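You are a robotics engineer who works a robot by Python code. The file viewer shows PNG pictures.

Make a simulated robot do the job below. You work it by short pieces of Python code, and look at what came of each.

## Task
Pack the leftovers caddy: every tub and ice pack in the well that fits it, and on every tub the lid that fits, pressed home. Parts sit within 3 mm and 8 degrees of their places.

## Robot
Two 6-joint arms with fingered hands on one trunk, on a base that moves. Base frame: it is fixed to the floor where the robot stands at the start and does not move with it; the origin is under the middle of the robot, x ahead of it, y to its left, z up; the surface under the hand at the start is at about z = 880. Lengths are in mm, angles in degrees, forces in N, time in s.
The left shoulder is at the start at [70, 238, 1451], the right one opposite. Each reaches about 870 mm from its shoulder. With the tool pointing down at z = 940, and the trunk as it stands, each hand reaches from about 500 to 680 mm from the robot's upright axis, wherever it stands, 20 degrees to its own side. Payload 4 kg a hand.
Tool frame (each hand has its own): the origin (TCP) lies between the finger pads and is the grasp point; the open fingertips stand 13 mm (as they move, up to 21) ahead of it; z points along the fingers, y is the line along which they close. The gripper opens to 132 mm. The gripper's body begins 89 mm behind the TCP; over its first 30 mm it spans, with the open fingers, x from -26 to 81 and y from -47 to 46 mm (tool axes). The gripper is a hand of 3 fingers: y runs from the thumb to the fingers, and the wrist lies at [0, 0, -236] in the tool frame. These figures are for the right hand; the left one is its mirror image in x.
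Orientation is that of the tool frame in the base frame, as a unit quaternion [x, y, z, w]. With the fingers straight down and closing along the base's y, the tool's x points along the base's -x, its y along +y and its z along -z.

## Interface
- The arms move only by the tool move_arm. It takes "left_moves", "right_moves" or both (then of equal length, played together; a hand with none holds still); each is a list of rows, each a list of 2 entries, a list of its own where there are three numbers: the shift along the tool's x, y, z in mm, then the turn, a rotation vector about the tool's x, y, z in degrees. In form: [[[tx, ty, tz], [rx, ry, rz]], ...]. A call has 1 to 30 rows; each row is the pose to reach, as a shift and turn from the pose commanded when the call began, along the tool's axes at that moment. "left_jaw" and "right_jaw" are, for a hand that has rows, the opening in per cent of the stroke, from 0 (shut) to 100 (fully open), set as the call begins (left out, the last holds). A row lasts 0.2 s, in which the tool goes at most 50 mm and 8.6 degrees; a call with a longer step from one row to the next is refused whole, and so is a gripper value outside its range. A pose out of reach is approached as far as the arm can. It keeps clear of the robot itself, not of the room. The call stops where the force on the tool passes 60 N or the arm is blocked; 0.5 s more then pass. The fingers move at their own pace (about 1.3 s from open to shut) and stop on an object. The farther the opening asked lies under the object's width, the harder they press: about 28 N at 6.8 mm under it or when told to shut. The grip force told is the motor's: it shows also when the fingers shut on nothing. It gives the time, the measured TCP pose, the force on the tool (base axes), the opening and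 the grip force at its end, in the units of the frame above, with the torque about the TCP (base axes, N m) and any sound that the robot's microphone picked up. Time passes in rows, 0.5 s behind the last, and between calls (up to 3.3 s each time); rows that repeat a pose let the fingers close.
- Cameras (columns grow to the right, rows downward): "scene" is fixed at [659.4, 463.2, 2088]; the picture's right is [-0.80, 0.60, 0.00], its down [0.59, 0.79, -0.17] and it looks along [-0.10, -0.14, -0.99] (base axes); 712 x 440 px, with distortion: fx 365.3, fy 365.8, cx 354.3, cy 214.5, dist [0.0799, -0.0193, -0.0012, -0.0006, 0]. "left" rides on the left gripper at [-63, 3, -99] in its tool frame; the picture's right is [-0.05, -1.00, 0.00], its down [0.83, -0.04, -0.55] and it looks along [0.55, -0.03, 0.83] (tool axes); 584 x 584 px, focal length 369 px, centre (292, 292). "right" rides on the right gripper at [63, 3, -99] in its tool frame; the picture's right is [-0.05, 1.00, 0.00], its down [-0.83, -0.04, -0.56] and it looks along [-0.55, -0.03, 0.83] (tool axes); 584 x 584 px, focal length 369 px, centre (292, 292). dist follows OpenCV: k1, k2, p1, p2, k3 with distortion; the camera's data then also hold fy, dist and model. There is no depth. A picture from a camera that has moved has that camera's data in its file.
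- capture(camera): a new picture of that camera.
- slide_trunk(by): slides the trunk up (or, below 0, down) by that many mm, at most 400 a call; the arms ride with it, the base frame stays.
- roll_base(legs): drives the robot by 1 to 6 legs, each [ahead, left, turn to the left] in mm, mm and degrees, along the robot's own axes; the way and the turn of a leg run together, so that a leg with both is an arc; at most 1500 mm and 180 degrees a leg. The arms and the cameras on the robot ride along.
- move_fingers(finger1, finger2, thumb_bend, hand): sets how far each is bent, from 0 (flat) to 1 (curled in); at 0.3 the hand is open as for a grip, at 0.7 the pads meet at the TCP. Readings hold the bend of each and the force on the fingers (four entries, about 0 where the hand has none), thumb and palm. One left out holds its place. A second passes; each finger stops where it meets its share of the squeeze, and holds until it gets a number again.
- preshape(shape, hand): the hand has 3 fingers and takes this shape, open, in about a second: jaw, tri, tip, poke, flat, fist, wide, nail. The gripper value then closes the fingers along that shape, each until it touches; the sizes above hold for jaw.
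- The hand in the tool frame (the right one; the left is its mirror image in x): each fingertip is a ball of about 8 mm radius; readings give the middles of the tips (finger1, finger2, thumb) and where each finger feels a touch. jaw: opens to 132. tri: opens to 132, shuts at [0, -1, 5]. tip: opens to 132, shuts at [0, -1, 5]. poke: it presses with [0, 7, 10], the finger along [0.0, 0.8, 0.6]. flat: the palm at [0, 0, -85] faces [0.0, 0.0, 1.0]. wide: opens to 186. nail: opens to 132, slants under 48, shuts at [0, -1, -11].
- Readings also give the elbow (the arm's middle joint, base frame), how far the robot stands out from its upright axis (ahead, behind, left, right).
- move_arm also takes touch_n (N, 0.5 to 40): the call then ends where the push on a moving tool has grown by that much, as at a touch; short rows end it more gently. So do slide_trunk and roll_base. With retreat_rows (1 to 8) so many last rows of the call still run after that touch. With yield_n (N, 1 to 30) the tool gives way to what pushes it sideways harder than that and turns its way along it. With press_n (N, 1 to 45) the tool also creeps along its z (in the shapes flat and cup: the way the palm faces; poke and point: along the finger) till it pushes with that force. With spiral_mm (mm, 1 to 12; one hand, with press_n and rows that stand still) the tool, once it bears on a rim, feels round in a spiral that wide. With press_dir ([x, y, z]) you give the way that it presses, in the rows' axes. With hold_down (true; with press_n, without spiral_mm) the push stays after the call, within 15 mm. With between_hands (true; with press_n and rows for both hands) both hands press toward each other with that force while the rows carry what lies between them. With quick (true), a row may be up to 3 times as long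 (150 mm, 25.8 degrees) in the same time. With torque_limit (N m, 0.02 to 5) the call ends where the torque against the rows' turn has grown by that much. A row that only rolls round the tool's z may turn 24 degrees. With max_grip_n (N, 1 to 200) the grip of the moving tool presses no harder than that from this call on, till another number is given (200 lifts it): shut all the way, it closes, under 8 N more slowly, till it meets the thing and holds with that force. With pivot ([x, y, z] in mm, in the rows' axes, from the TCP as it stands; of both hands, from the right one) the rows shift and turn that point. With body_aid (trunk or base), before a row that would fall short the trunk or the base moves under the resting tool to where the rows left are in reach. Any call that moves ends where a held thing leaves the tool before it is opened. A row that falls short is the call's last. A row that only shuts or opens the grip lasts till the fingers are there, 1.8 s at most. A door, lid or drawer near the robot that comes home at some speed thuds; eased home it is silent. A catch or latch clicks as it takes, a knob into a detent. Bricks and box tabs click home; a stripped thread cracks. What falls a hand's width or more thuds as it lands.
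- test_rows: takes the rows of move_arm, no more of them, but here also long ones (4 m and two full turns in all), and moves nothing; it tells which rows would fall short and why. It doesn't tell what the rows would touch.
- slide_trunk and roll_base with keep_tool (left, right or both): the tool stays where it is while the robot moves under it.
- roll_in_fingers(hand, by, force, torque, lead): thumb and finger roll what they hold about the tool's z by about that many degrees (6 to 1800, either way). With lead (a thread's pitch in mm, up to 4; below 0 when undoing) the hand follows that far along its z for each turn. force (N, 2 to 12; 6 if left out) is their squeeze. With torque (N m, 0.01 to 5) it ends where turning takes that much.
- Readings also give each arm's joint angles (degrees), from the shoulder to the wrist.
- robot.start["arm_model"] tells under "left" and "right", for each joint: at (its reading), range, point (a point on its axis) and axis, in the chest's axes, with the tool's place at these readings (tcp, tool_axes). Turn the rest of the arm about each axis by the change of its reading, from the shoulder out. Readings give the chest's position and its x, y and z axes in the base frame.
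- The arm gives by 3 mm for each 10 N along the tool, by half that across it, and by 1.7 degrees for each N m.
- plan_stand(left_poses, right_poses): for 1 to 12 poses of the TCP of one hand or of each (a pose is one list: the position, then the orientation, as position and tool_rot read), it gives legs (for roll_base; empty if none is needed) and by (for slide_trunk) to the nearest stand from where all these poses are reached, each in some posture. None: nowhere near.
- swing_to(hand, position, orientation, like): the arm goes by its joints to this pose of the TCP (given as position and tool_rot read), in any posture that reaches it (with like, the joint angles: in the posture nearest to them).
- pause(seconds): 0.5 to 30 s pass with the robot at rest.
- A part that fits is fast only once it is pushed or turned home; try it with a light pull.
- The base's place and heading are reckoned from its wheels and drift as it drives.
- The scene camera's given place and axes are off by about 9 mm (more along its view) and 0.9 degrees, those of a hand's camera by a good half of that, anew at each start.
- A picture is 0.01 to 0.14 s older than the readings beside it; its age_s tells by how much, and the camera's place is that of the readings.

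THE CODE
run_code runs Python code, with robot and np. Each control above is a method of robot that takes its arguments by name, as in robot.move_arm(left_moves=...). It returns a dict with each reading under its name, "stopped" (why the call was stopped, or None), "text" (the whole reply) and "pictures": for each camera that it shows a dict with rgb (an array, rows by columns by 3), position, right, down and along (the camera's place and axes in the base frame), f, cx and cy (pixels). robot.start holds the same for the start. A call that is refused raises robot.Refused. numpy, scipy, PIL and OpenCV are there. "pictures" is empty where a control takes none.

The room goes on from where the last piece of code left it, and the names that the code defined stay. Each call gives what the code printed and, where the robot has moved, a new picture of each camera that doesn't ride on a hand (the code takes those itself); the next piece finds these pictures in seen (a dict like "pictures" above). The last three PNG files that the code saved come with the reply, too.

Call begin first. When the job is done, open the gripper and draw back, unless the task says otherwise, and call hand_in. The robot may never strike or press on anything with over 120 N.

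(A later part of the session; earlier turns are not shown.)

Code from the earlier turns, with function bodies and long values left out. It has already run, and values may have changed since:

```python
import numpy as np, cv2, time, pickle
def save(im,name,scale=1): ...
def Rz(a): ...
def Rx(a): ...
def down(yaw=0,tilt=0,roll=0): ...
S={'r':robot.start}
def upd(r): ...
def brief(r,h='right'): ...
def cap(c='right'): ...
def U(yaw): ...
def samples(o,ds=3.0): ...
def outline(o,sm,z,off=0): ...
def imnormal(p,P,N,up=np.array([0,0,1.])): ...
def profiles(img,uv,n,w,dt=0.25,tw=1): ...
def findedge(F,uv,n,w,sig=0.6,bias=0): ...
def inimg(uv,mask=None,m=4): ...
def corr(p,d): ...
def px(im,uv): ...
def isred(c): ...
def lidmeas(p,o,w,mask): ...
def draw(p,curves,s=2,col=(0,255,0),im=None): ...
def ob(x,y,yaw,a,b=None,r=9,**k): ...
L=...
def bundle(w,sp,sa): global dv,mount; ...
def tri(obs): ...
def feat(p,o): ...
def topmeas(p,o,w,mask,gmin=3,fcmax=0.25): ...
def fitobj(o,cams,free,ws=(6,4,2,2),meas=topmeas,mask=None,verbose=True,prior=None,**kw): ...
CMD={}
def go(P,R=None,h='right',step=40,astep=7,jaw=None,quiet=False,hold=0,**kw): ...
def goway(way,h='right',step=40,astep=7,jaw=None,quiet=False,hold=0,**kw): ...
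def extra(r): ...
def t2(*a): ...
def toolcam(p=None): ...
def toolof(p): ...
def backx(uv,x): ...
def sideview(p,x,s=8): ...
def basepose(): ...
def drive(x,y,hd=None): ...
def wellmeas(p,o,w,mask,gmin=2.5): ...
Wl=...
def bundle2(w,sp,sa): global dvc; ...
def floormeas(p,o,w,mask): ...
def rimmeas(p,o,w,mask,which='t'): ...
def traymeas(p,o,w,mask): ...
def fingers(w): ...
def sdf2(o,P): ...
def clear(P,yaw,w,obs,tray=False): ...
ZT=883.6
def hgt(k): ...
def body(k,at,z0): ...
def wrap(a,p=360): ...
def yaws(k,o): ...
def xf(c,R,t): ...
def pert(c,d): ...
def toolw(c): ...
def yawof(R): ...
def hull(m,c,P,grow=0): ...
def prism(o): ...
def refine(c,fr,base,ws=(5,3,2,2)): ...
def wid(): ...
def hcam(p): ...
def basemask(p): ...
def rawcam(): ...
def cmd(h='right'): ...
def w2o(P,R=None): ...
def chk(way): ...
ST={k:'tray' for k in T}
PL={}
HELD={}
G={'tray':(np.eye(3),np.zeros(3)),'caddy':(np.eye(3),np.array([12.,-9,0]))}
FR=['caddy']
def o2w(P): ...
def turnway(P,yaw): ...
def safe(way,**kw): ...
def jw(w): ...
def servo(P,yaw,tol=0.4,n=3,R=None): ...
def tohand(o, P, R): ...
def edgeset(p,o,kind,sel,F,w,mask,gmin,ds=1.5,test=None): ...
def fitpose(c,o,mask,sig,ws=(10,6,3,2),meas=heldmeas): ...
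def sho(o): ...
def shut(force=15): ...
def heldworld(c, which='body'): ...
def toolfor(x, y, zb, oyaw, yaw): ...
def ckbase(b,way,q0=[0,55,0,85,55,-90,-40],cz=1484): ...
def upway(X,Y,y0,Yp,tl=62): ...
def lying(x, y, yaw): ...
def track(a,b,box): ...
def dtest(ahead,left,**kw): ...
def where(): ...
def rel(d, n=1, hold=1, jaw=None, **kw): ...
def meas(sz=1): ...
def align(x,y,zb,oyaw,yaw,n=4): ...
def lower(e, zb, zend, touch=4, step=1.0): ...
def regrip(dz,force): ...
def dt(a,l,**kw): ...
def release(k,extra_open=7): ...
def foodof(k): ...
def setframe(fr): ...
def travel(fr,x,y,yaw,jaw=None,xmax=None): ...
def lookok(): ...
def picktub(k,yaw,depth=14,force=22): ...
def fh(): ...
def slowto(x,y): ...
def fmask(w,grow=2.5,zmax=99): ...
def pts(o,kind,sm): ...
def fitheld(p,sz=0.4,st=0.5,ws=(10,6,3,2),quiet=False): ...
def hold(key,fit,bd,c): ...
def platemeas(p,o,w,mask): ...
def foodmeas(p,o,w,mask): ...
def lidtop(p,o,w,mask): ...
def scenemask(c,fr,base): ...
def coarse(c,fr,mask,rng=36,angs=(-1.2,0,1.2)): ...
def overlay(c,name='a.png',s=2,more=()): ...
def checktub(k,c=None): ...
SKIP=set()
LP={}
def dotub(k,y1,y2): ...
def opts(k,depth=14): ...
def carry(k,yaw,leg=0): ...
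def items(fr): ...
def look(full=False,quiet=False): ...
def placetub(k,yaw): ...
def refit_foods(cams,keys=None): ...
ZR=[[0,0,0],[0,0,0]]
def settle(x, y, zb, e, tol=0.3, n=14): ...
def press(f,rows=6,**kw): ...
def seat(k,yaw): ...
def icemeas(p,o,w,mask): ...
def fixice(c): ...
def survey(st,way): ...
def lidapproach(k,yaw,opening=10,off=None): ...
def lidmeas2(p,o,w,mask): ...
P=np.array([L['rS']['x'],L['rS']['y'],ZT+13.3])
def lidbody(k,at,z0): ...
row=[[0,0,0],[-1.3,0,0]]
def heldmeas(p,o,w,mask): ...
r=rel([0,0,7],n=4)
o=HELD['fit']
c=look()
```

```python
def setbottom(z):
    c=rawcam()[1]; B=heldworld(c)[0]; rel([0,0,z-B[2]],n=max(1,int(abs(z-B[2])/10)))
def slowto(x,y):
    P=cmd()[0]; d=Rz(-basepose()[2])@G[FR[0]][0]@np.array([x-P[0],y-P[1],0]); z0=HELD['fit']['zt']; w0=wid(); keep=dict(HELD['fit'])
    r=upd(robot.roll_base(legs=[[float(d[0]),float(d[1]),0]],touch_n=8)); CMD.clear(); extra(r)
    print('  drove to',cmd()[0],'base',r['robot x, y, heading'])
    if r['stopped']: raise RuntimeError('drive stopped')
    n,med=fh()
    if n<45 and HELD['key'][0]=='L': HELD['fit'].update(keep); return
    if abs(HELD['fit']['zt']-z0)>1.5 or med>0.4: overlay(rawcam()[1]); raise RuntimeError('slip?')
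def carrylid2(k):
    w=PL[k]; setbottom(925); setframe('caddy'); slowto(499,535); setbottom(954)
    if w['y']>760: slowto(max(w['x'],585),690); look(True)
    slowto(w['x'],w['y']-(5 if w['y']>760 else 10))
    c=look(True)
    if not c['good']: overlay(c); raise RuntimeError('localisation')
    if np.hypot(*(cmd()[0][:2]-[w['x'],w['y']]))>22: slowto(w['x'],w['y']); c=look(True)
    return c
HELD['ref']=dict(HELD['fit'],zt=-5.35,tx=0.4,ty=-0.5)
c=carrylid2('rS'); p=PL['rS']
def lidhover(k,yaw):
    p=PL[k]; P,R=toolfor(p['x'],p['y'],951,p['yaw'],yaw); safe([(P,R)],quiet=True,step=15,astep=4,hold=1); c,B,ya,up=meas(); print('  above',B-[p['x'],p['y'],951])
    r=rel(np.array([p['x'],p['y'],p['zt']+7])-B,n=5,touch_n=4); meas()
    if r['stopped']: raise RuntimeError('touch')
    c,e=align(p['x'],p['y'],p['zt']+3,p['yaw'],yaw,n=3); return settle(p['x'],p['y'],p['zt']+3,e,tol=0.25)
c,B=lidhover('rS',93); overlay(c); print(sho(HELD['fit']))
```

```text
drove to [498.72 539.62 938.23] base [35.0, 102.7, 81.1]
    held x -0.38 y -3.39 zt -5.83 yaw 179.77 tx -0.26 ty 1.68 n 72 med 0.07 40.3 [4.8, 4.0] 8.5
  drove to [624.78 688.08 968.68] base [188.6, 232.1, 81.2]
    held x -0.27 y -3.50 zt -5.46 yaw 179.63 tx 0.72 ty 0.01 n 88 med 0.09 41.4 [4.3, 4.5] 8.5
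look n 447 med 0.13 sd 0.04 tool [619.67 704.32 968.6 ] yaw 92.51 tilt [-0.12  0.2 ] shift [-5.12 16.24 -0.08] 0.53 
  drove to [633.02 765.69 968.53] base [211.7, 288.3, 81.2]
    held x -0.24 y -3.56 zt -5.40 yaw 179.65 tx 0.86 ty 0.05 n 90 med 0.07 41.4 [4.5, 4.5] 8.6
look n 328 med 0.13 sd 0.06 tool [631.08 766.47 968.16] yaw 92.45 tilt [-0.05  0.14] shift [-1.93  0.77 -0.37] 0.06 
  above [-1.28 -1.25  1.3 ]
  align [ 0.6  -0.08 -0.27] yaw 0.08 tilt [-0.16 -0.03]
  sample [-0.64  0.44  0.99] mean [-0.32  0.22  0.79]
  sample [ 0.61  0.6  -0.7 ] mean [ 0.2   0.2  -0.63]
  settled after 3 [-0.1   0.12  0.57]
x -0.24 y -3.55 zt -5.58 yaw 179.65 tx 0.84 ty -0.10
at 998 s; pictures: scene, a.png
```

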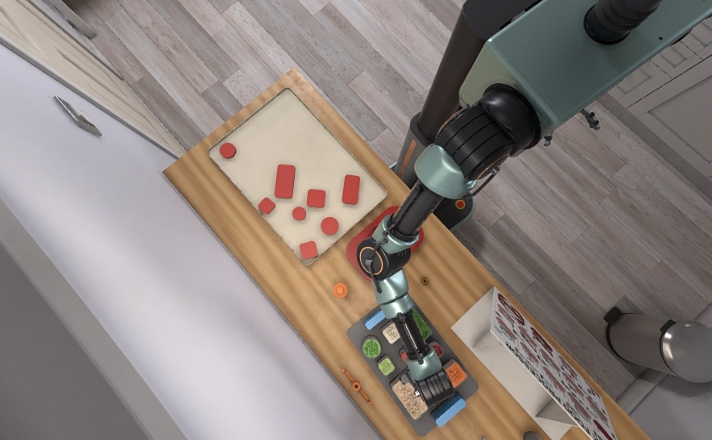

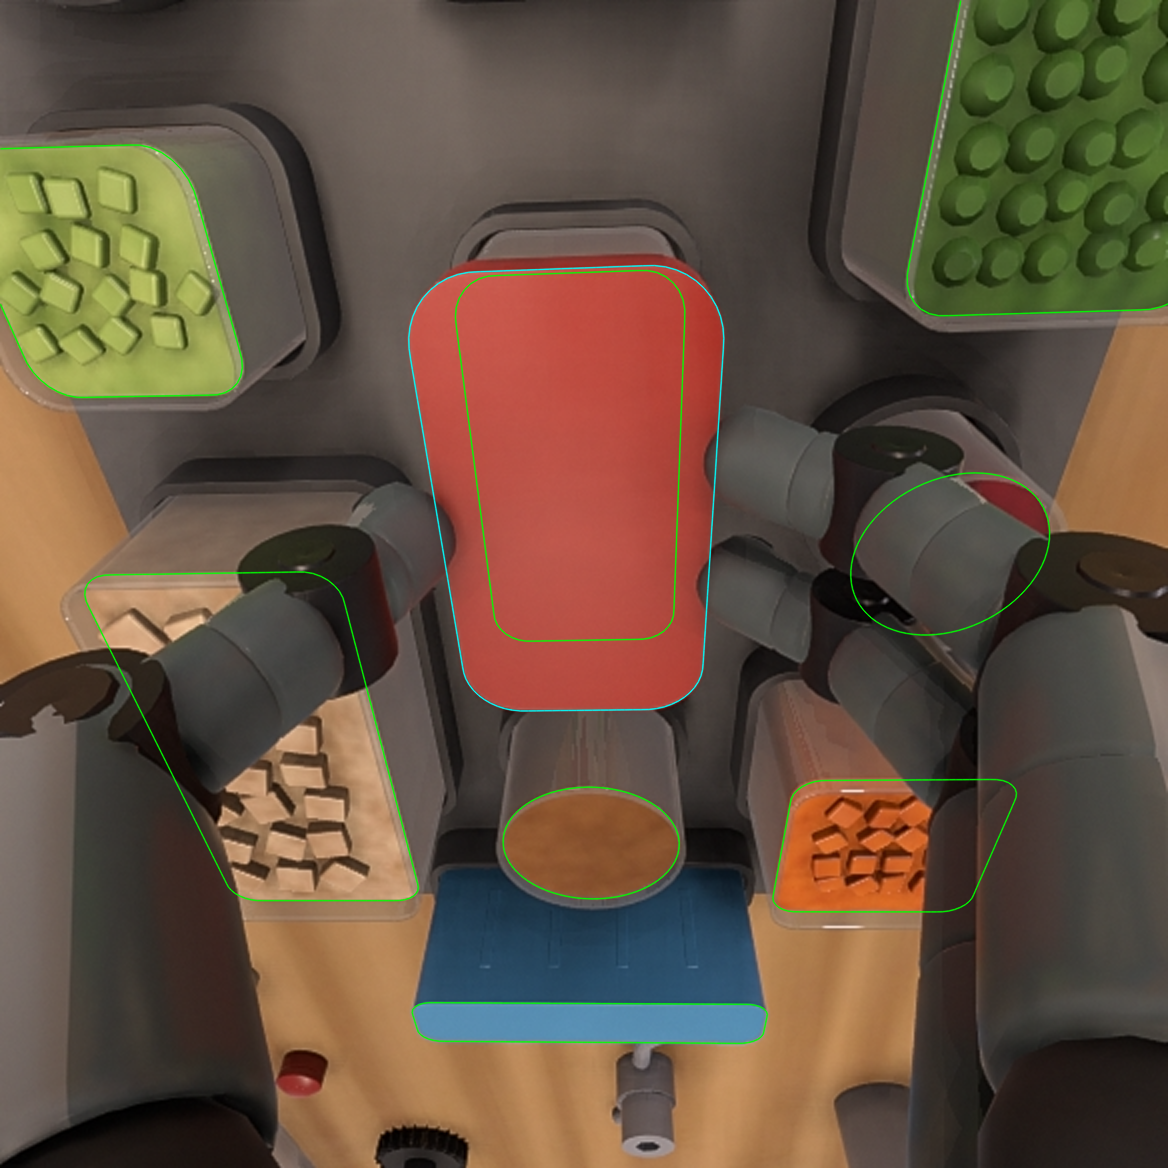

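```python
def lidstate(k):
    p=PL[k]; SKIP.add(k); c=lookok(); n,med=fitheld(c,sz=2,st=2,ws=(6,3,2),quiet=True); SKIP.discard(k); B,ya,up=heldworld(c); r=S['r']
    d=B-[p['x'],p['y'],p['zt']]; print('  lid rel rim',d,'yaw %.2f'%(0 if k[0]=='c' else wrap(ya-p['yaw'],90)),'tilt',np.degrees(up[:2]),'| in hand',sho(HELD['fit']),n,'%.2f'%med,r['right_finger forces']); return c,d,np.degrees(up[:2])
r=press(2.5,8); c,d,tl=lidstate('rS')
r=press(3,8); c,d,tl=lidstate('rS'); overlay(c)
```

```text
press 2.5 F [0.0, 0.0, -0.2] T [-0.02, 0.01, -0.04] z 939.3
  lid rel rim [ 0.27 -0.29 -3.92] yaw 0.04 tilt [ 1.04 -0.16] | in hand x -0.20 y -3.60 zt -5.62 yaw 179.62 tx 1.63 ty -0.05 90 0.05 [4.3, 4.6, 0.0, 0.1, 8.1, 0.0]
  press 3 F [0.3, 0.1, 2.6] T [0.01, 0.0, -0.01] z 936.2
  lid rel rim [-0.13  0.32 -6.38] yaw 0.06 tilt [ 0.08 -0.05] | in hand x -0.12 y -3.47 zt -4.64 yaw 179.60 tx 0.68 ty 0.20 90 0.06 [4.8, 4.6, 0.1, 0.1, 10.1, 0.0]
at 1001 s; pictures: scene, a.png
```

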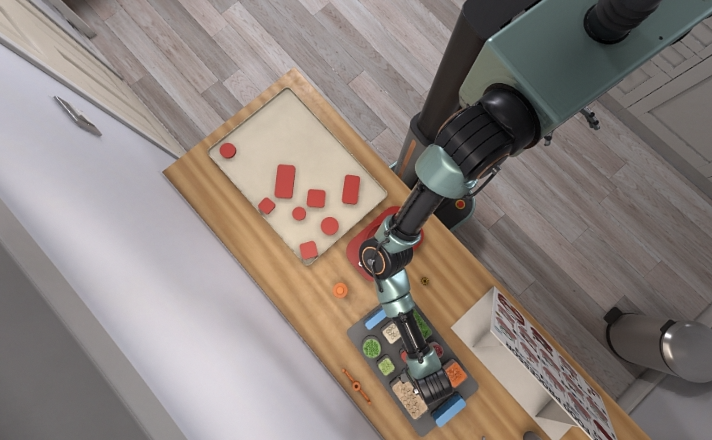

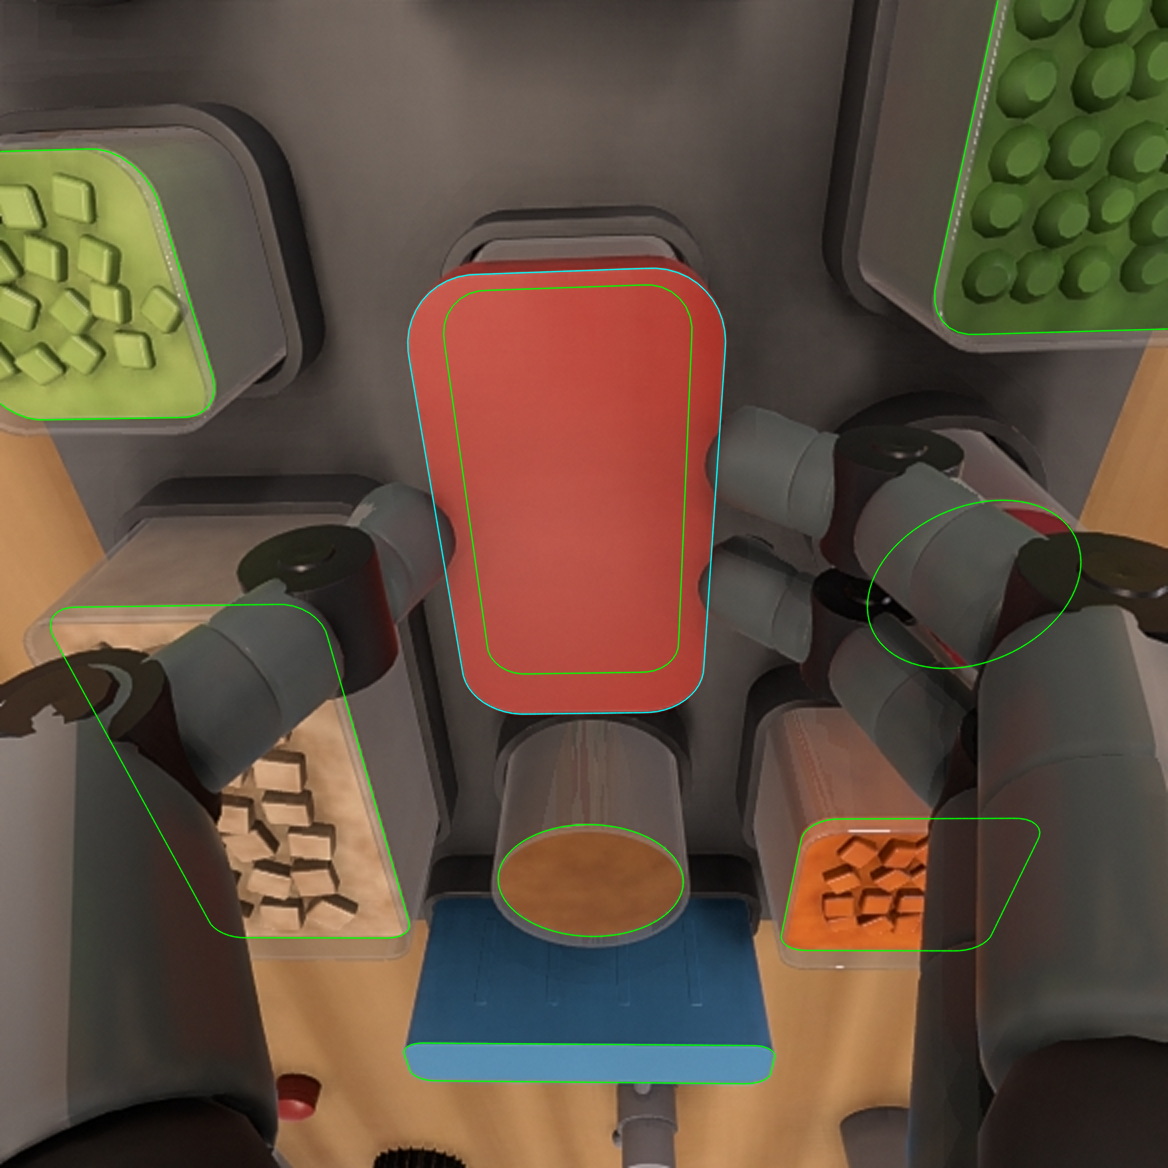

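```python
def lidrelease(k,extra_=4):
    b=HELD['body']; c=lookok(); B,ya,up=heldworld(c); w=b['b']+2*abs(b['y']-(0 if not b['round'] else 1.2))+extra_
    r=rel([0,0,0],jaw=jw(w),hold=2); print('  opened',r['right_grip_width'],r['right_finger forces'])
    LP[k]=lidbody(k,dict(x=B[0],y=B[1],yaw=ya),B[2]); ST['L'+k]='caddy'; HELD.clear()
    r=rel([0,0,30],n=6,touch_n=5)
    if r['bad']: raise RuntimeError('retreat')
    return lidcheck(k)
def lidcheck(k,c=None):
    SKIP.add(k); c=c or lookok(); SKIP.discard(k); o=LP[k]; p=PL[k]
    n,med,sd=fitpose(c,o,fmask(wid(),1),dict(x=3,y=3,yaw=3,zt=3,tx=2,ty=2),ws=(5,3,2),meas=lidmeas2)
    print('  lid',k,'rel tub %.2f %.2f top over rim %.2f yaw %.2f tilt %.2f %.2f'%(o['x']-p['x'],o['y']-p['y'],o['zt']-p['zt'],0 if o['round'] else wrap(o['yaw']-p['yaw'],90),o.get('tx',0),o.get('ty',0)),n,'%.2f'%med,sd and sd['zt']); return c
c=lidrelease('rS'); overlay(c,'b.png',1.5)
p=PL['rS']; o=LP['rS']
go([o['x'],o['y'],o['zt']+24],down(93),jaw=0,max_grip_n=10,hold=4,quiet=True); SKIP.add('rS'); c=lookok(); print(cmd()[0]-[o['x'],o['y'],o['zt']])
r=rel(np.array([o['x'],o['y'],o['zt']+10])-cmd()[0],n=10,touch_n=3); c=lookok(); print('touch',cmd()[0]-[o['x'],o['y'],o['zt']],r['right_finger forces'],r.get('right_touch'))
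for f in (8,16,25,35):
    r=press(f,8); print(r['right_finger forces'],r['right_fingertips'])
    if 'click' in r['text']: break
c=lookok(); SKIP.clear(); overlay(c,s=1.5)
```

```text
> heard: snap
  opened 56.6 [0.0, 0.0, 0.0, 0.0, 0.1, 0.1]
  lid rS rel tub -0.06 0.10 top over rim 2.83 yaw -0.27 tilt -0.08 0.02 105 0.05 0.21
[ 1.74  1.8  23.44]
touch [-0.74 -0.23 13.47] [0.0, 0.0, 0.1, 0.1, 0.0, 0.1] None
  press 8 F [0.3, -1.4, 9.2] T [-0.03, -0.08, 0.01] z 945.9
[0.0, 0.1, 0.1, 0.0, 0.0, 0.1] [[12.3, 2.0, 4.7], [-11.8, 1.8, 4.0], [0.1, -5.2, 2.1]]
  press 16 F [1.0, 0.1, 16.6] T [-0.07, -0.09, 0.0] z 945.7
[0.0, 0.0, 0.0, 0.0, 15.5, 0.0] [[12.3, 2.0, 4.7], [-11.8, 1.8, 4.0], [0.1, -5.2, 2.1]]
  press 25 F [0.3, -2.8, 23.6] T [-0.13, -0.07, -0.03] z 945.4
[10.7, 0.0, 0.1, 0.1, 19.9, 0.1] [[12.3, 2.0, 4.7], [-11.6, 1.9, 4.1], [0.3, -4.6, 1.8]]
  press 35 F [-0.2, -3.4, 34.7] T [-0.19, -0.11, -0.03] z 944.9
[13.9, 9.8, 0.1, 0.1, 25.3, 0.0] [[11.3, 2.1, 3.4], [-11.6, 1.9, 4.1], [0.3, -4.6, 1.8]]
at 1017 s; pictures: scene, b.png, a.png
```

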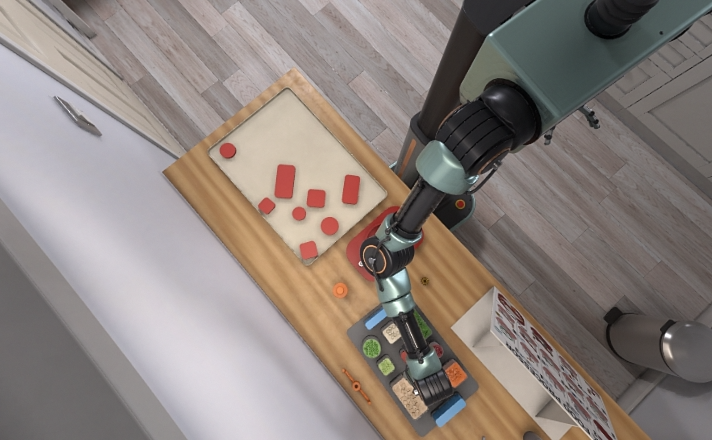

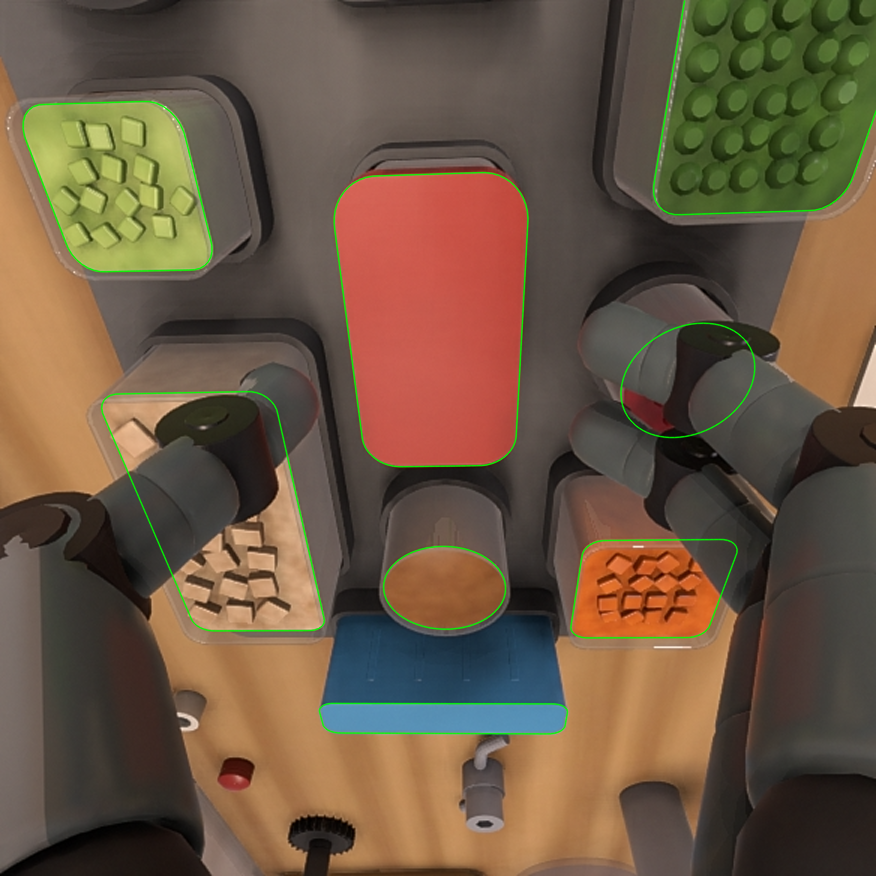

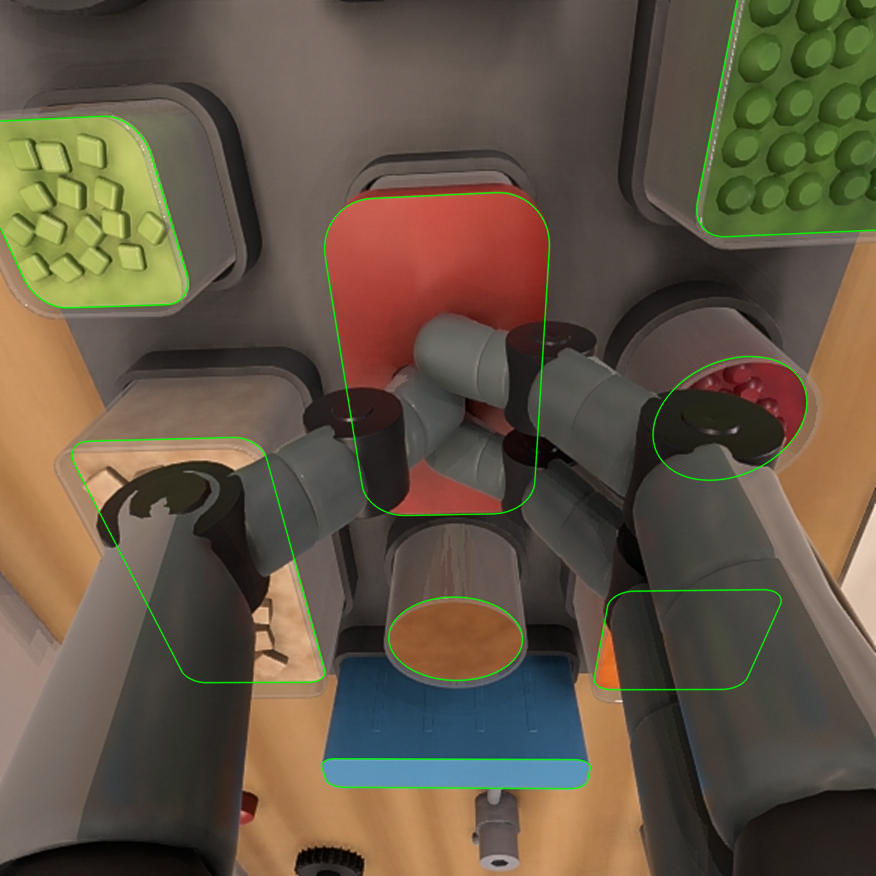

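```python
def fz(t=3):
    r=upd(robot.pause(seconds=t)); extra(r); return np.array(r['right_wrist_force'])
def pulltest(k,yaw):
    o=LP[k]; off=U(yaw+90)*(-1.0 if o['round'] else 0)
    rel([0,0,0],jaw=jw(o['b']+6),hold=2); c=lookok(); P=np.array([o['x'],o['y'],o['zt']+2.5])+off
    safe([(P+[0,0,16],down(yaw))],quiet=True,hold=1); c=lookok(); r=rel(P-cmd()[0],n=8,touch_n=3); c=lookok(); print('  at',cmd()[0]-P,r['stopped']); f0=fz()
    rel([0,0,0],jaw=0,max_grip_n=14,hold=3); a0=cap()['rgb']; rel([0,0,5],n=5); f1=fz(); SKIP.add(k); c=lookok(); z1=cmd()[0][2]; print('  force change',f1-f0,'raised',z1-P[2])
    r=rel([0,0,-7],n=7,touch_n=4); r=press(4,4); rel([0,0,0],jaw=jw(o['b']+6),hold=2); rel([0,0,30],n=6,touch_n=5); SKIP.discard(k)
    save(np.hstack([a0[60:400,170:430],c['rgb'][60:400,170:430]]),'b.png',3); return lidcheck(k)
rel([0,0,18],n=3); c=lidcheck('rS'); c=pulltest('rS',93); overlay(c,s=1.5)
```

```text
lid rS rel tub -0.32 0.14 top over rim 2.50 yaw -0.13 tilt 0.13 -0.23 58 0.07 0.21
  at [-0.96 -1.14 -0.8 ] None
  force change [-0.5 -0.2 -1.5] raised 3.5456418060422266
  press 4 F [-0.1, -1.1, 3.4] T [-0.04, 0.08, 0.0] z 932.3
  lid rS rel tub -0.64 -0.71 top over rim 2.73 yaw -0.33 tilt -0.08 0.01 106 0.05 0.19
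at 1038 s; pictures: scene, b.png, a.png
```

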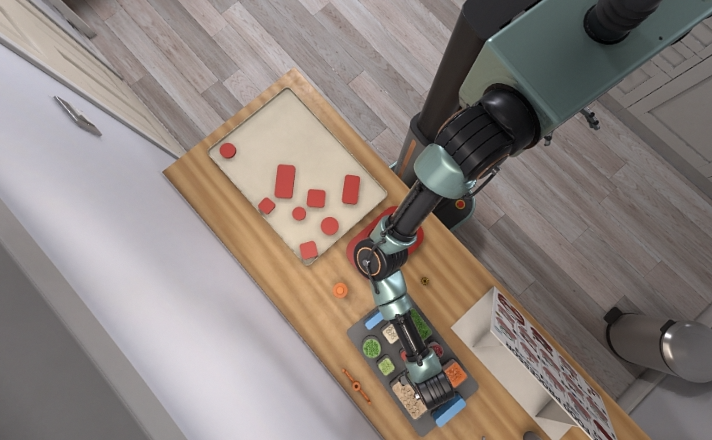

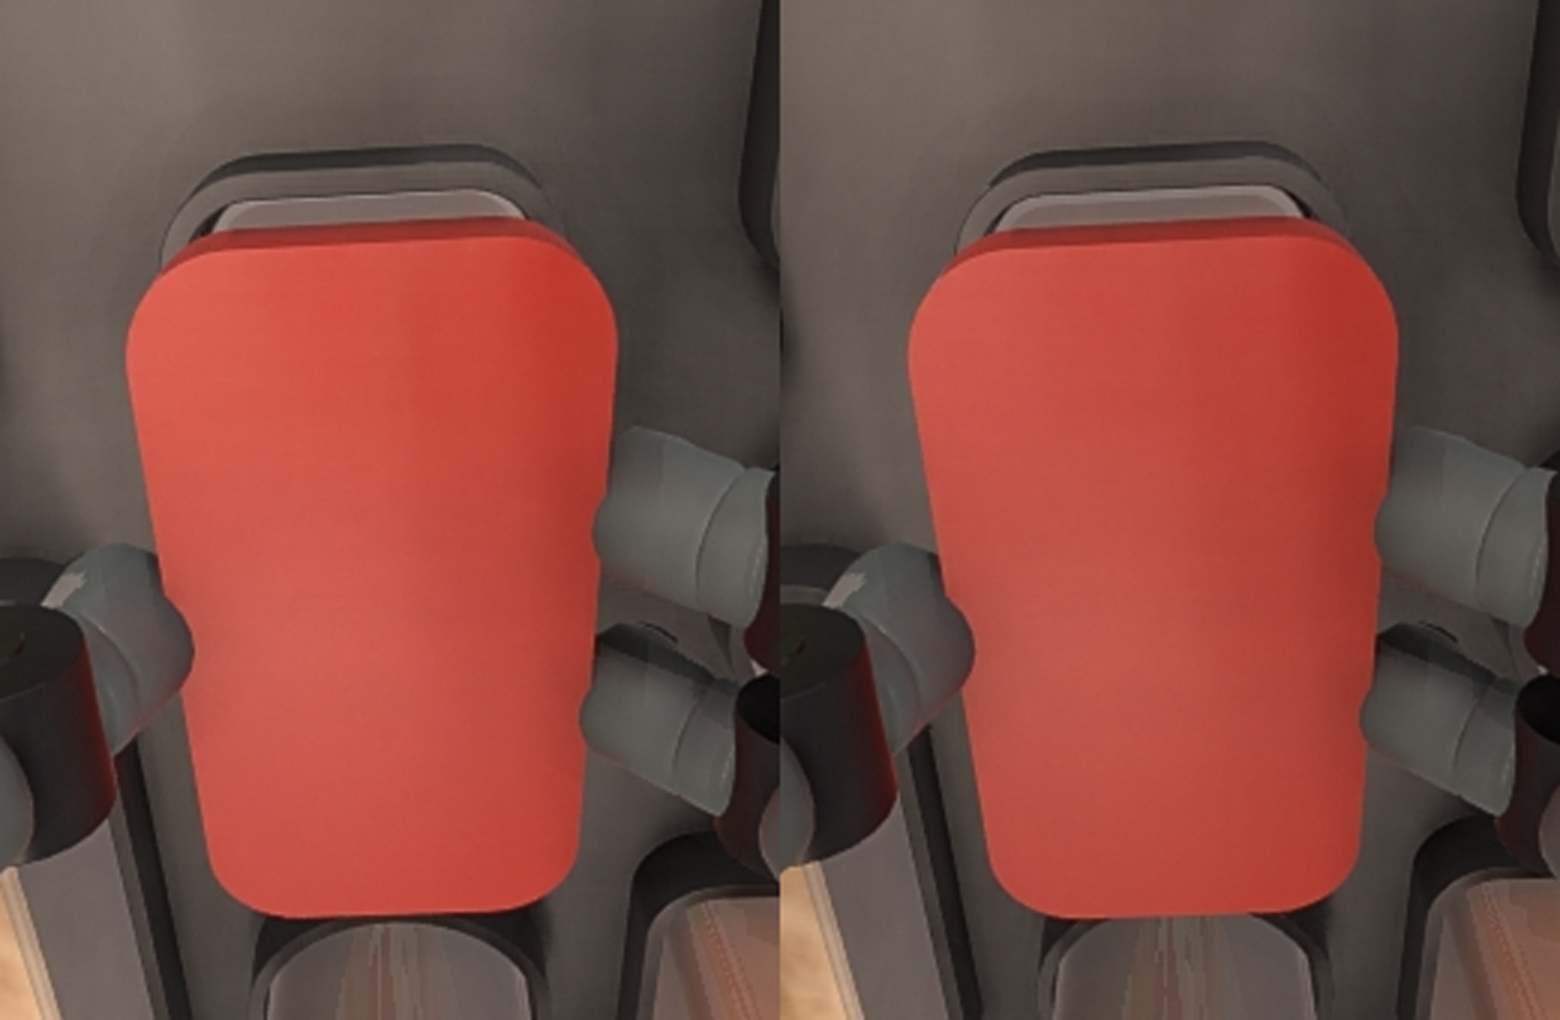

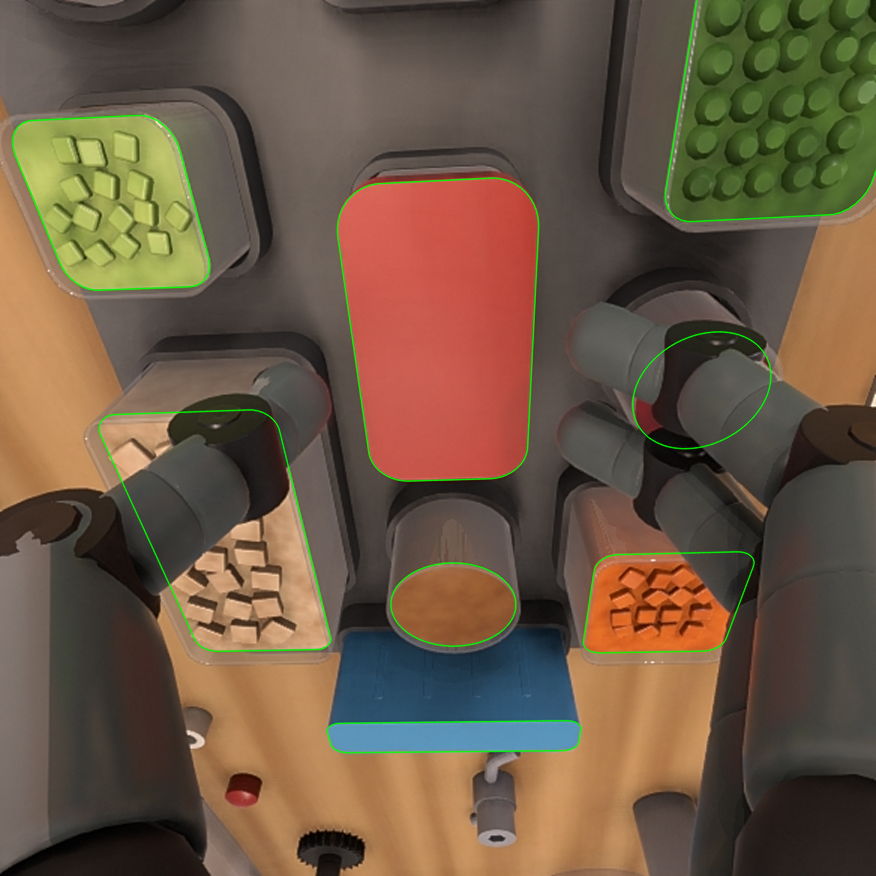

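```python
lib17 = r'''
def lidpick(k,yaw,opening=10,off=None):
    o=L[k]
    travel('tray',o['x'],o['y'],yaw,jaw=jw(o['b']+opening),xmax=Wl[k]['x'])
    if off is None: off=U(yaw+90)*(-(o['a']/2+8-np.sqrt((o['a']/2+8)**2-144))/2 if o['round'] else 0)
    Rg=down(yaw)@Rx(-0.5); P=np.array([o['x'],o['y'],ZT+15.0])+off
    safe([(P+[0,0,60],Rg)],quiet=True,step=30,hold=1); c=lookok()
    print('  lid',fitpose(c,o,fmask(wid()),dict(x=2,y=2,yaw=2),ws=(6,4,2),meas=lidmeas2)[:2],sho(o)); P=np.array([o['x'],o['y'],ZT+15.0])+off
    for i in range(4):
        safe([(P+[0,0,14],Rg)],quiet=True,step=15,hold=1); c=lookok(); Pw,Rw=toolw(c); tl=np.degrees(Rw[:2,2]-Rg[:2,2]); print('  hover err',Pw-P-[0,0,14],tl)
        if np.abs(tl).max()<0.25: break
    r=rel(P+[0,0,2]-cmd()[0],n=5,touch_n=3); c=lookok(); e=cmd()[0]-P; print('  low err',e,bool(r['stopped']))
    if e[2]>4: overlay(c); raise RuntimeError('stopped high')
    if np.hypot(*e[:2])>1.3: rel(-e*[1,1,0],touch_n=3); c=lookok(); print('  low err',cmd()[0]-P)
    r=press(2.5,6); c=lookok(); print('  down',cmd()[0]-P,r['right_finger forces'])
    return lidshut(k)
def lidshut(k):
    o=L[k]
    r=upd(robot.move_arm(right_moves=[ZR]*8,right_jaw=0,max_grip_n=10,press_n=2.5)); CMD.clear(); extra(r); print('  shut',r['right_grip_width'],r['right_finger forces'],r['right_fingertips'])
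    c=rawcam()[1]; hold('L'+k,o,o,c); HELD.pop('ref'); tp=np.array(r['right_fingertips']); HELD['fit']['y']=(tp[0,1]+tp[1,1])/4+tp[2,1]/2+(1.2 if o['round'] else 0); fh()
    rel([0,0,6],n=4); fh(); rel([0,0,10],n=2); n,med=fh()
    if n<25 or med>0.3 or HELD['fit']['zt']<-8: overlay(rawcam()[1]); raise RuntimeError('lid grip')
    HELD['ref']=dict(HELD['fit']); c=rawcam()[1]; o=HELD['fit']; save(draw(hcam(c),[pts(o,'t',samples(o,1))],1),'b.png')
def slowto(x,y):
    P=cmd()[0]; d=Rz(-basepose()[2])@G[FR[0]][0]@np.array([x-P[0],y-P[1],0]); z0=HELD['fit']['zt']; keep=dict(HELD['fit'])
    r=upd(robot.roll_base(legs=[[float(d[0]),float(d[1]),0]],touch_n=8)); CMD.clear(); extra(r)
    print('  drove to',cmd()[0],'base',r['robot x, y, heading'])
    if r['stopped']: raise RuntimeError('drive stopped')
    n,med=fh()
    if n<25: HELD['fit'].update(keep); return
    if abs(HELD['fit']['zt']-z0)>1.5 or med>0.4: overlay(rawcam()[1]); raise RuntimeError('slip?')
def lidcarry(k,yaw):
    safe(turnway(cmd()[0],yaw),quiet=True,hold=1); look(quiet=True); slowto(497,285)
    if abs(cmd()[0][0]-497)>10: slowto(497,cmd()[0][1])
    return carrylid2(k)
def lidseat(k,yaw):
    c,B=lidhover(k,yaw); p=PL[k]; snap=False
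    for i in range(4):
        r=press(2.5,10); snap|='snap' in r['text']; c,d,tl=lidstate(k)
        if d[2]>-5.5: r=press(3,6); snap|='snap' in r['text']; c,d,tl=lidstate(k)
        if d[2]<-5.5: break
        rel([0,0,4-d[2]],n=2); HELD['ref']=dict(HELD['fit']); fh(); HELD['ref']=dict(HELD['fit'])
        c,e=align(p['x'],p['y'],p['zt']+3,p['yaw'],yaw,n=3); settle(p['x'],p['y'],p['zt']+3,e,tol=0.25)
    else: overlay(c); raise RuntimeError('lid not down')
    if not snap: r=press(5,6); snap|='snap' in r['text']; c,d,tl=lidstate(k)
    SKIP.add(k); c=lidrelease(k); SKIP.discard(k); lidpress(k,yaw); overlay(S['c'],s=1.5)
def lidpress(k,yaw,forces=(10,20)):
    o=LP[k]; SKIP.add(k)
    go([o['x'],o['y'],o['zt']+30],down(yaw),jaw=0,max_grip_n=10,hold=4,quiet=True); c=lookok()
    r=rel(np.array([o['x'],o['y'],o['zt']+10])-cmd()[0],n=10,touch_n=3)
    for f in forces: r=press(f,8)
    rel([0,0,35],n=4); rel([0,0,0],jaw=jw(o['b']+20),hold=2); SKIP.discard(k); lidcheck(k)
'''
open('lib17.py','w').write(lib17); exec(lib17)
def lidopts(k):
    o=L[k]; pk=[(round(y,1),float(clear([o['x'],o['y'],ZT+13.5],y,o['b']+10,{j:L[j] for j in L if j!=k and ST['L'+j]=='tray'},True)[0])) for y in yaws(k,o)]
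    obs={j:(LP[j] if j in LP else PL[j]) for j in PL if j!=k}; p=PL[k]
    pl=[(round(y),float(clear([p['x'],p['y'],p['zt']+7.5],y,o['b']+6,obs)[0])) for y in ([-87,-60,-45,-20,3,25,45,70,93] if k[0]=='c' else yaws(k,p))]; print(k,pk,'place',pl)
lidopts('sS'); lidpick('sS',L['sS']['yaw'])
```

```text
sS [(15.1, 13.2), (105.1, -4.0), (-74.9, -6.2)] place [(-87, 10.1), (3, -3.2), (93, 8.2)]
base [156.6, -336.1, 80.4] stop None
base [161.1, -346.8, 80.3] stop None
look n 293 med 0.23 sd 0.31 tool [ 750.34  119.63 1112.35] yaw 14.85 tilt [-0.13 -0.01] shift [-2.25 -8.26  0.28] 0.19 
  lid (69, 0.19443147901945926) x 750.53 y 126.91 zt 892.61 yaw 15.09 tx 0.00 ty 0.00
  hover err [2.88 0.79 1.09] [0.27 0.17]
  hover err [-0.75  0.29 -0.59] [0.23 0.13]
  low err [-0.26 -0.47  1.78] False
  press 2.5 F [0.3, -0.2, 2.4] T [0.0, 0.05, 0.01] z 897.1
  down [ 0.11 -0.93 -0.76] [0.9, 0.1, 0.0, 0.0, 1.5, 0.0]
  shut 42.2 [4.6, 4.1, 0.1, 0.1, 10.0, 0.0] [[12.4, 27.8, 5.3], [-11.9, 27.9, 4.8], [-0.4, -30.3, 4.1]]
    held x 0.54 y -0.63 zt -5.07 yaw 0.31 tx -0.36 ty -0.17 n 56 med 0.05 42.2 [4.6, 4.1] 10.0
    held x 0.49 y -0.73 zt -5.49 yaw 0.36 tx 0.53 ty -0.75 n 47 med 0.10 41.8 [4.2, 4.0] 8.1
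    held x 0.53 y -0.78 zt -5.71 yaw 0.41 tx 0.90 ty -0.89 n 57 med 0.09 41.8 [4.3, 4.0] 8.0
at 1058 s; pictures: scene, b.png
```

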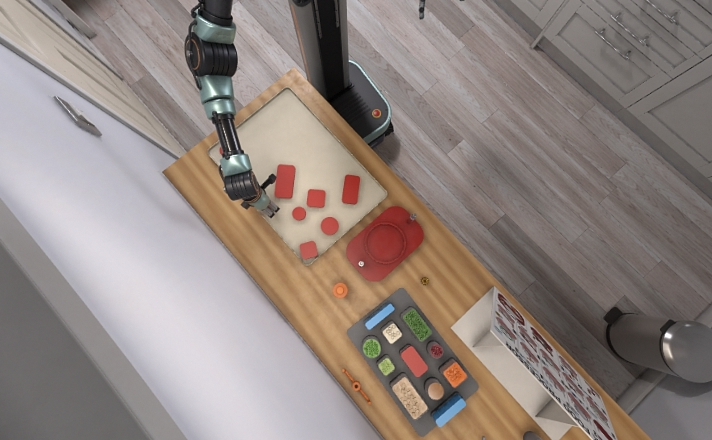

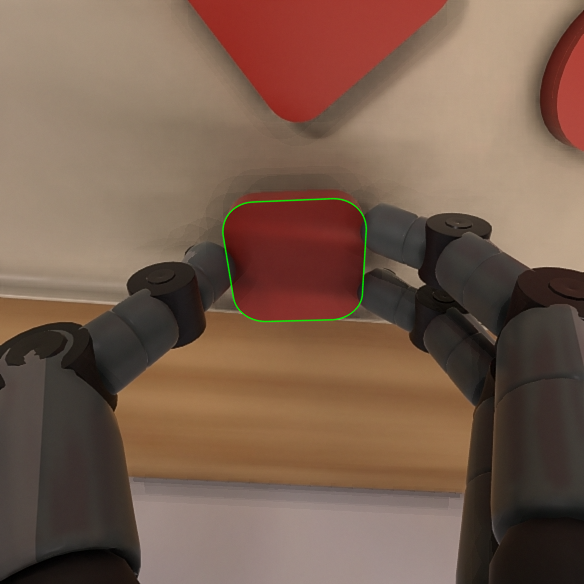

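```python
lidcarry('sS',-87); lidseat('sS',-87)
```

```text
drove to [503.32 283.28 913.25] base [-50.3, -143.5, 80.5]
    held x 0.47 y -0.76 zt -5.54 yaw 0.10 tx 0.66 ty -1.02 n 32 med 0.09 41.8 [4.2, 4.1] 8.0
  drove to [500.28 535.05 939.94] base [-1.7, 116.6, 80.4]
    held x 0.50 y -0.82 zt -5.63 yaw -0.03 tx 0.66 ty -0.95 n 25 med 0.05 41.8 [4.3, 3.9] 7.9
  drove to [707.53 720.04 968.14] base [238.4, 262.0, 80.3]
    held x 0.43 y -0.84 zt -5.59 yaw 0.29 tx 1.13 ty -0.87 n 56 med 0.06 41.8 [4.3, 3.9] 7.8
look n 267 med 0.09 sd 0.04 tool [702.9  737.86 967.02] yaw -86.80 tilt [0.  0.5] shift [-4.63 17.83 -1.12] 0.42 
  above [-0.28 -0.08  0.76]
Traceback (most recent call last):
  File "code95", line 2, in <module>
    lidcarry('sS',-87); lidseat('sS',-87)
                        ~~~~~~~^^^^^^^^^^
  File "code90", line 24, in lidhover
    r=rel(np.array([p['x'],p['y'],p['zt']+7])-B,n=5,touch_n=4); meas()
                                                                ~~~~^^
RuntimeError: held fit 1 0.00
at 1085 s; pictures: scene, a.png
```

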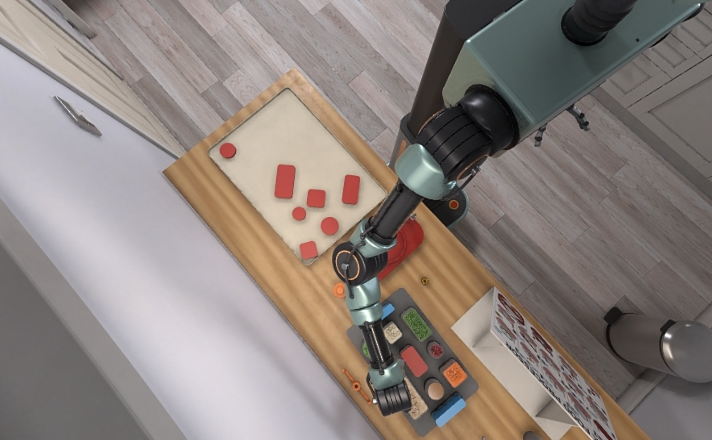

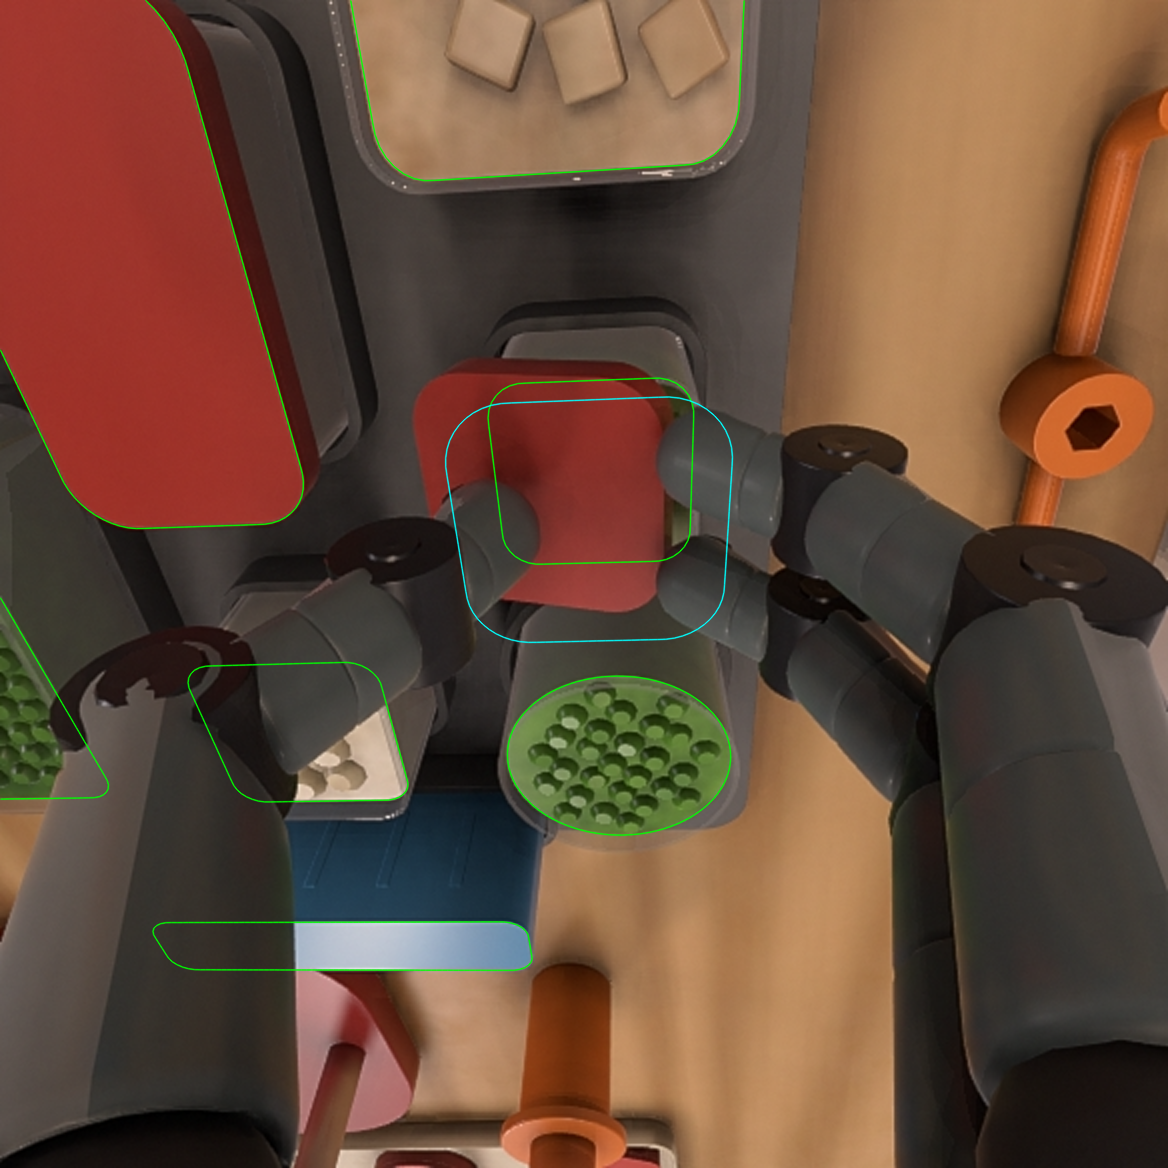

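```python
print(S['r']['text'])
import inspect
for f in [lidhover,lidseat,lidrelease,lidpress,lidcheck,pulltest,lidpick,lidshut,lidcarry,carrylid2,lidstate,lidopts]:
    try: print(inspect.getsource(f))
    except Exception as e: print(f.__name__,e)
c=rawcam(); 
from PIL import Image
Image.fromarray(c['rgb']).resize((1168,1168)).save('a.png')
```

```text
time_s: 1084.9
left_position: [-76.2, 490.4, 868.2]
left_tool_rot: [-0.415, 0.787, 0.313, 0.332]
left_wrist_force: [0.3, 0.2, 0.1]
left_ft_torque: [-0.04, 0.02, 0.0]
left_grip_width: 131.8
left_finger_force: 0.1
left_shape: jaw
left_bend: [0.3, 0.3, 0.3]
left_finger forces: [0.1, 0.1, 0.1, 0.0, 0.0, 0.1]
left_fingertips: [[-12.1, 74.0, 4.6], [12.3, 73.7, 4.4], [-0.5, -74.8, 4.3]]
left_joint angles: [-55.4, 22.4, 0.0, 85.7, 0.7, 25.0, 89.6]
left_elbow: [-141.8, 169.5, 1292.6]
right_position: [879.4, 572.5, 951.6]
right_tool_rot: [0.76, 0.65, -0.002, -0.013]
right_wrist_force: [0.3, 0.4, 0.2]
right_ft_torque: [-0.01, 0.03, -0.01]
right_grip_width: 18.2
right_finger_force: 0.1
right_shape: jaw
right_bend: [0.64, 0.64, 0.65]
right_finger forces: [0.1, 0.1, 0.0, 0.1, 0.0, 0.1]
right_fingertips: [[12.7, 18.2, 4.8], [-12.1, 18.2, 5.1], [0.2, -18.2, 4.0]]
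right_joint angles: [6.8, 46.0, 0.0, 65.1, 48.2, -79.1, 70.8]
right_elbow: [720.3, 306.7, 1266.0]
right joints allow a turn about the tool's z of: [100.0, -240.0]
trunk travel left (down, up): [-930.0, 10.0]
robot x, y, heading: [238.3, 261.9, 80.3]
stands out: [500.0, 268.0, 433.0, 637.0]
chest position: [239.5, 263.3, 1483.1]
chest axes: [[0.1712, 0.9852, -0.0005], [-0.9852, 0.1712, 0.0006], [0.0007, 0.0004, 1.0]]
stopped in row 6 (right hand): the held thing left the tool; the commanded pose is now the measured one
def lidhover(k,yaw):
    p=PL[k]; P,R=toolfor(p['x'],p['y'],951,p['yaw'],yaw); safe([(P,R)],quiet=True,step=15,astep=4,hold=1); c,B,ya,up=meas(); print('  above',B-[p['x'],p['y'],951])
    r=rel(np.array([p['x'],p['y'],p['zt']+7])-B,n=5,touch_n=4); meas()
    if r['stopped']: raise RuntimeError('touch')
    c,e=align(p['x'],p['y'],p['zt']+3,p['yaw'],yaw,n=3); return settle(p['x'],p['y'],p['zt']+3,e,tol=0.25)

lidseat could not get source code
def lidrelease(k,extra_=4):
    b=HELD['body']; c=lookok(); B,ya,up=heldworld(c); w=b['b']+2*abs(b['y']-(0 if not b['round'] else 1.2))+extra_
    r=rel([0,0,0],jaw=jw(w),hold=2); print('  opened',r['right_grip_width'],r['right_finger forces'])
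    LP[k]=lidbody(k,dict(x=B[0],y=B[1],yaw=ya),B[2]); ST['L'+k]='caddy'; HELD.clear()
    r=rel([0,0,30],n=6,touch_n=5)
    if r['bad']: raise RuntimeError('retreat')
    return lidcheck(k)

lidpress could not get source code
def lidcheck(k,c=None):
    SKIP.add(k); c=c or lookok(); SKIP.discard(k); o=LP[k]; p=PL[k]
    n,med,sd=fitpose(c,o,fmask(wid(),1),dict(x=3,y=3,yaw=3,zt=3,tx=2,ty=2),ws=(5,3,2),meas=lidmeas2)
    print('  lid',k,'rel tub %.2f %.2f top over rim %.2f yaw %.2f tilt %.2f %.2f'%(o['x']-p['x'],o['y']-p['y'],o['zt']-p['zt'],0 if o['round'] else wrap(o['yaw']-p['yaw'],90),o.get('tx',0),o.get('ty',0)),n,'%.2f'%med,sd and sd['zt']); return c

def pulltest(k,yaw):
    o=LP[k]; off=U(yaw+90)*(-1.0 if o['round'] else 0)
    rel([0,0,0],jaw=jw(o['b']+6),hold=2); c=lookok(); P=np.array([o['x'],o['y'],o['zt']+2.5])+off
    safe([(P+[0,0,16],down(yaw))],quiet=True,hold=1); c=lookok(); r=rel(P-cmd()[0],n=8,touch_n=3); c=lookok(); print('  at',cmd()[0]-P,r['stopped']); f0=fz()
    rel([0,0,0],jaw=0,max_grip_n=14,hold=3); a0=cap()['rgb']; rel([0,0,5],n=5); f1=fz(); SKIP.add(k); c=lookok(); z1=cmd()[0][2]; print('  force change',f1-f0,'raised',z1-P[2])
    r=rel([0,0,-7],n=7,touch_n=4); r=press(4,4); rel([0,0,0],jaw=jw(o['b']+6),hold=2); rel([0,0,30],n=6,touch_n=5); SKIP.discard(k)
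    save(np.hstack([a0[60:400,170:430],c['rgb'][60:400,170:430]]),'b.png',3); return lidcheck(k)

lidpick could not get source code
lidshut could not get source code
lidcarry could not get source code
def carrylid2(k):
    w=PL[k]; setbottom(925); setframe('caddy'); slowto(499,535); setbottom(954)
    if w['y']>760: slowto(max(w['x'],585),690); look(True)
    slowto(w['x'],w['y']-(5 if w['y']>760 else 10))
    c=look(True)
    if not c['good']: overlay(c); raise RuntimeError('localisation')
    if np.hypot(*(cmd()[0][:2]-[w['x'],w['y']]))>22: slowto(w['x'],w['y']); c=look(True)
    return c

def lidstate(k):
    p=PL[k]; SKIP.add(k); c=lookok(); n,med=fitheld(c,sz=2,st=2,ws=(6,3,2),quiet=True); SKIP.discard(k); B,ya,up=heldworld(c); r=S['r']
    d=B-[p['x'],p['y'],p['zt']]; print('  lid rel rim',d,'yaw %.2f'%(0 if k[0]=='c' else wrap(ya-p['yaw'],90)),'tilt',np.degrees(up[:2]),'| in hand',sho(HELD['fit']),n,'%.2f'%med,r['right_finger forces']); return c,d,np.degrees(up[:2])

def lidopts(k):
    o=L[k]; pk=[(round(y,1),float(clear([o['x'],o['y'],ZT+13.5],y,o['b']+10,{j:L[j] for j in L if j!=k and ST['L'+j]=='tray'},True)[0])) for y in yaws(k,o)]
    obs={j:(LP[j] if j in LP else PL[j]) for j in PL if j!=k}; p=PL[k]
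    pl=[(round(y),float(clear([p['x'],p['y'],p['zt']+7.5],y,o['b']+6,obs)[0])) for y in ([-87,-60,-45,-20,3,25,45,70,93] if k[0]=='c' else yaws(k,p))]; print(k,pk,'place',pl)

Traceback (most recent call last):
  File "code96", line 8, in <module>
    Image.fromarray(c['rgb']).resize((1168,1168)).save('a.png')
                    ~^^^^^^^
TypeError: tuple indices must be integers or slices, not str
at 1086 s; pictures: none, as the robot has not moved
```

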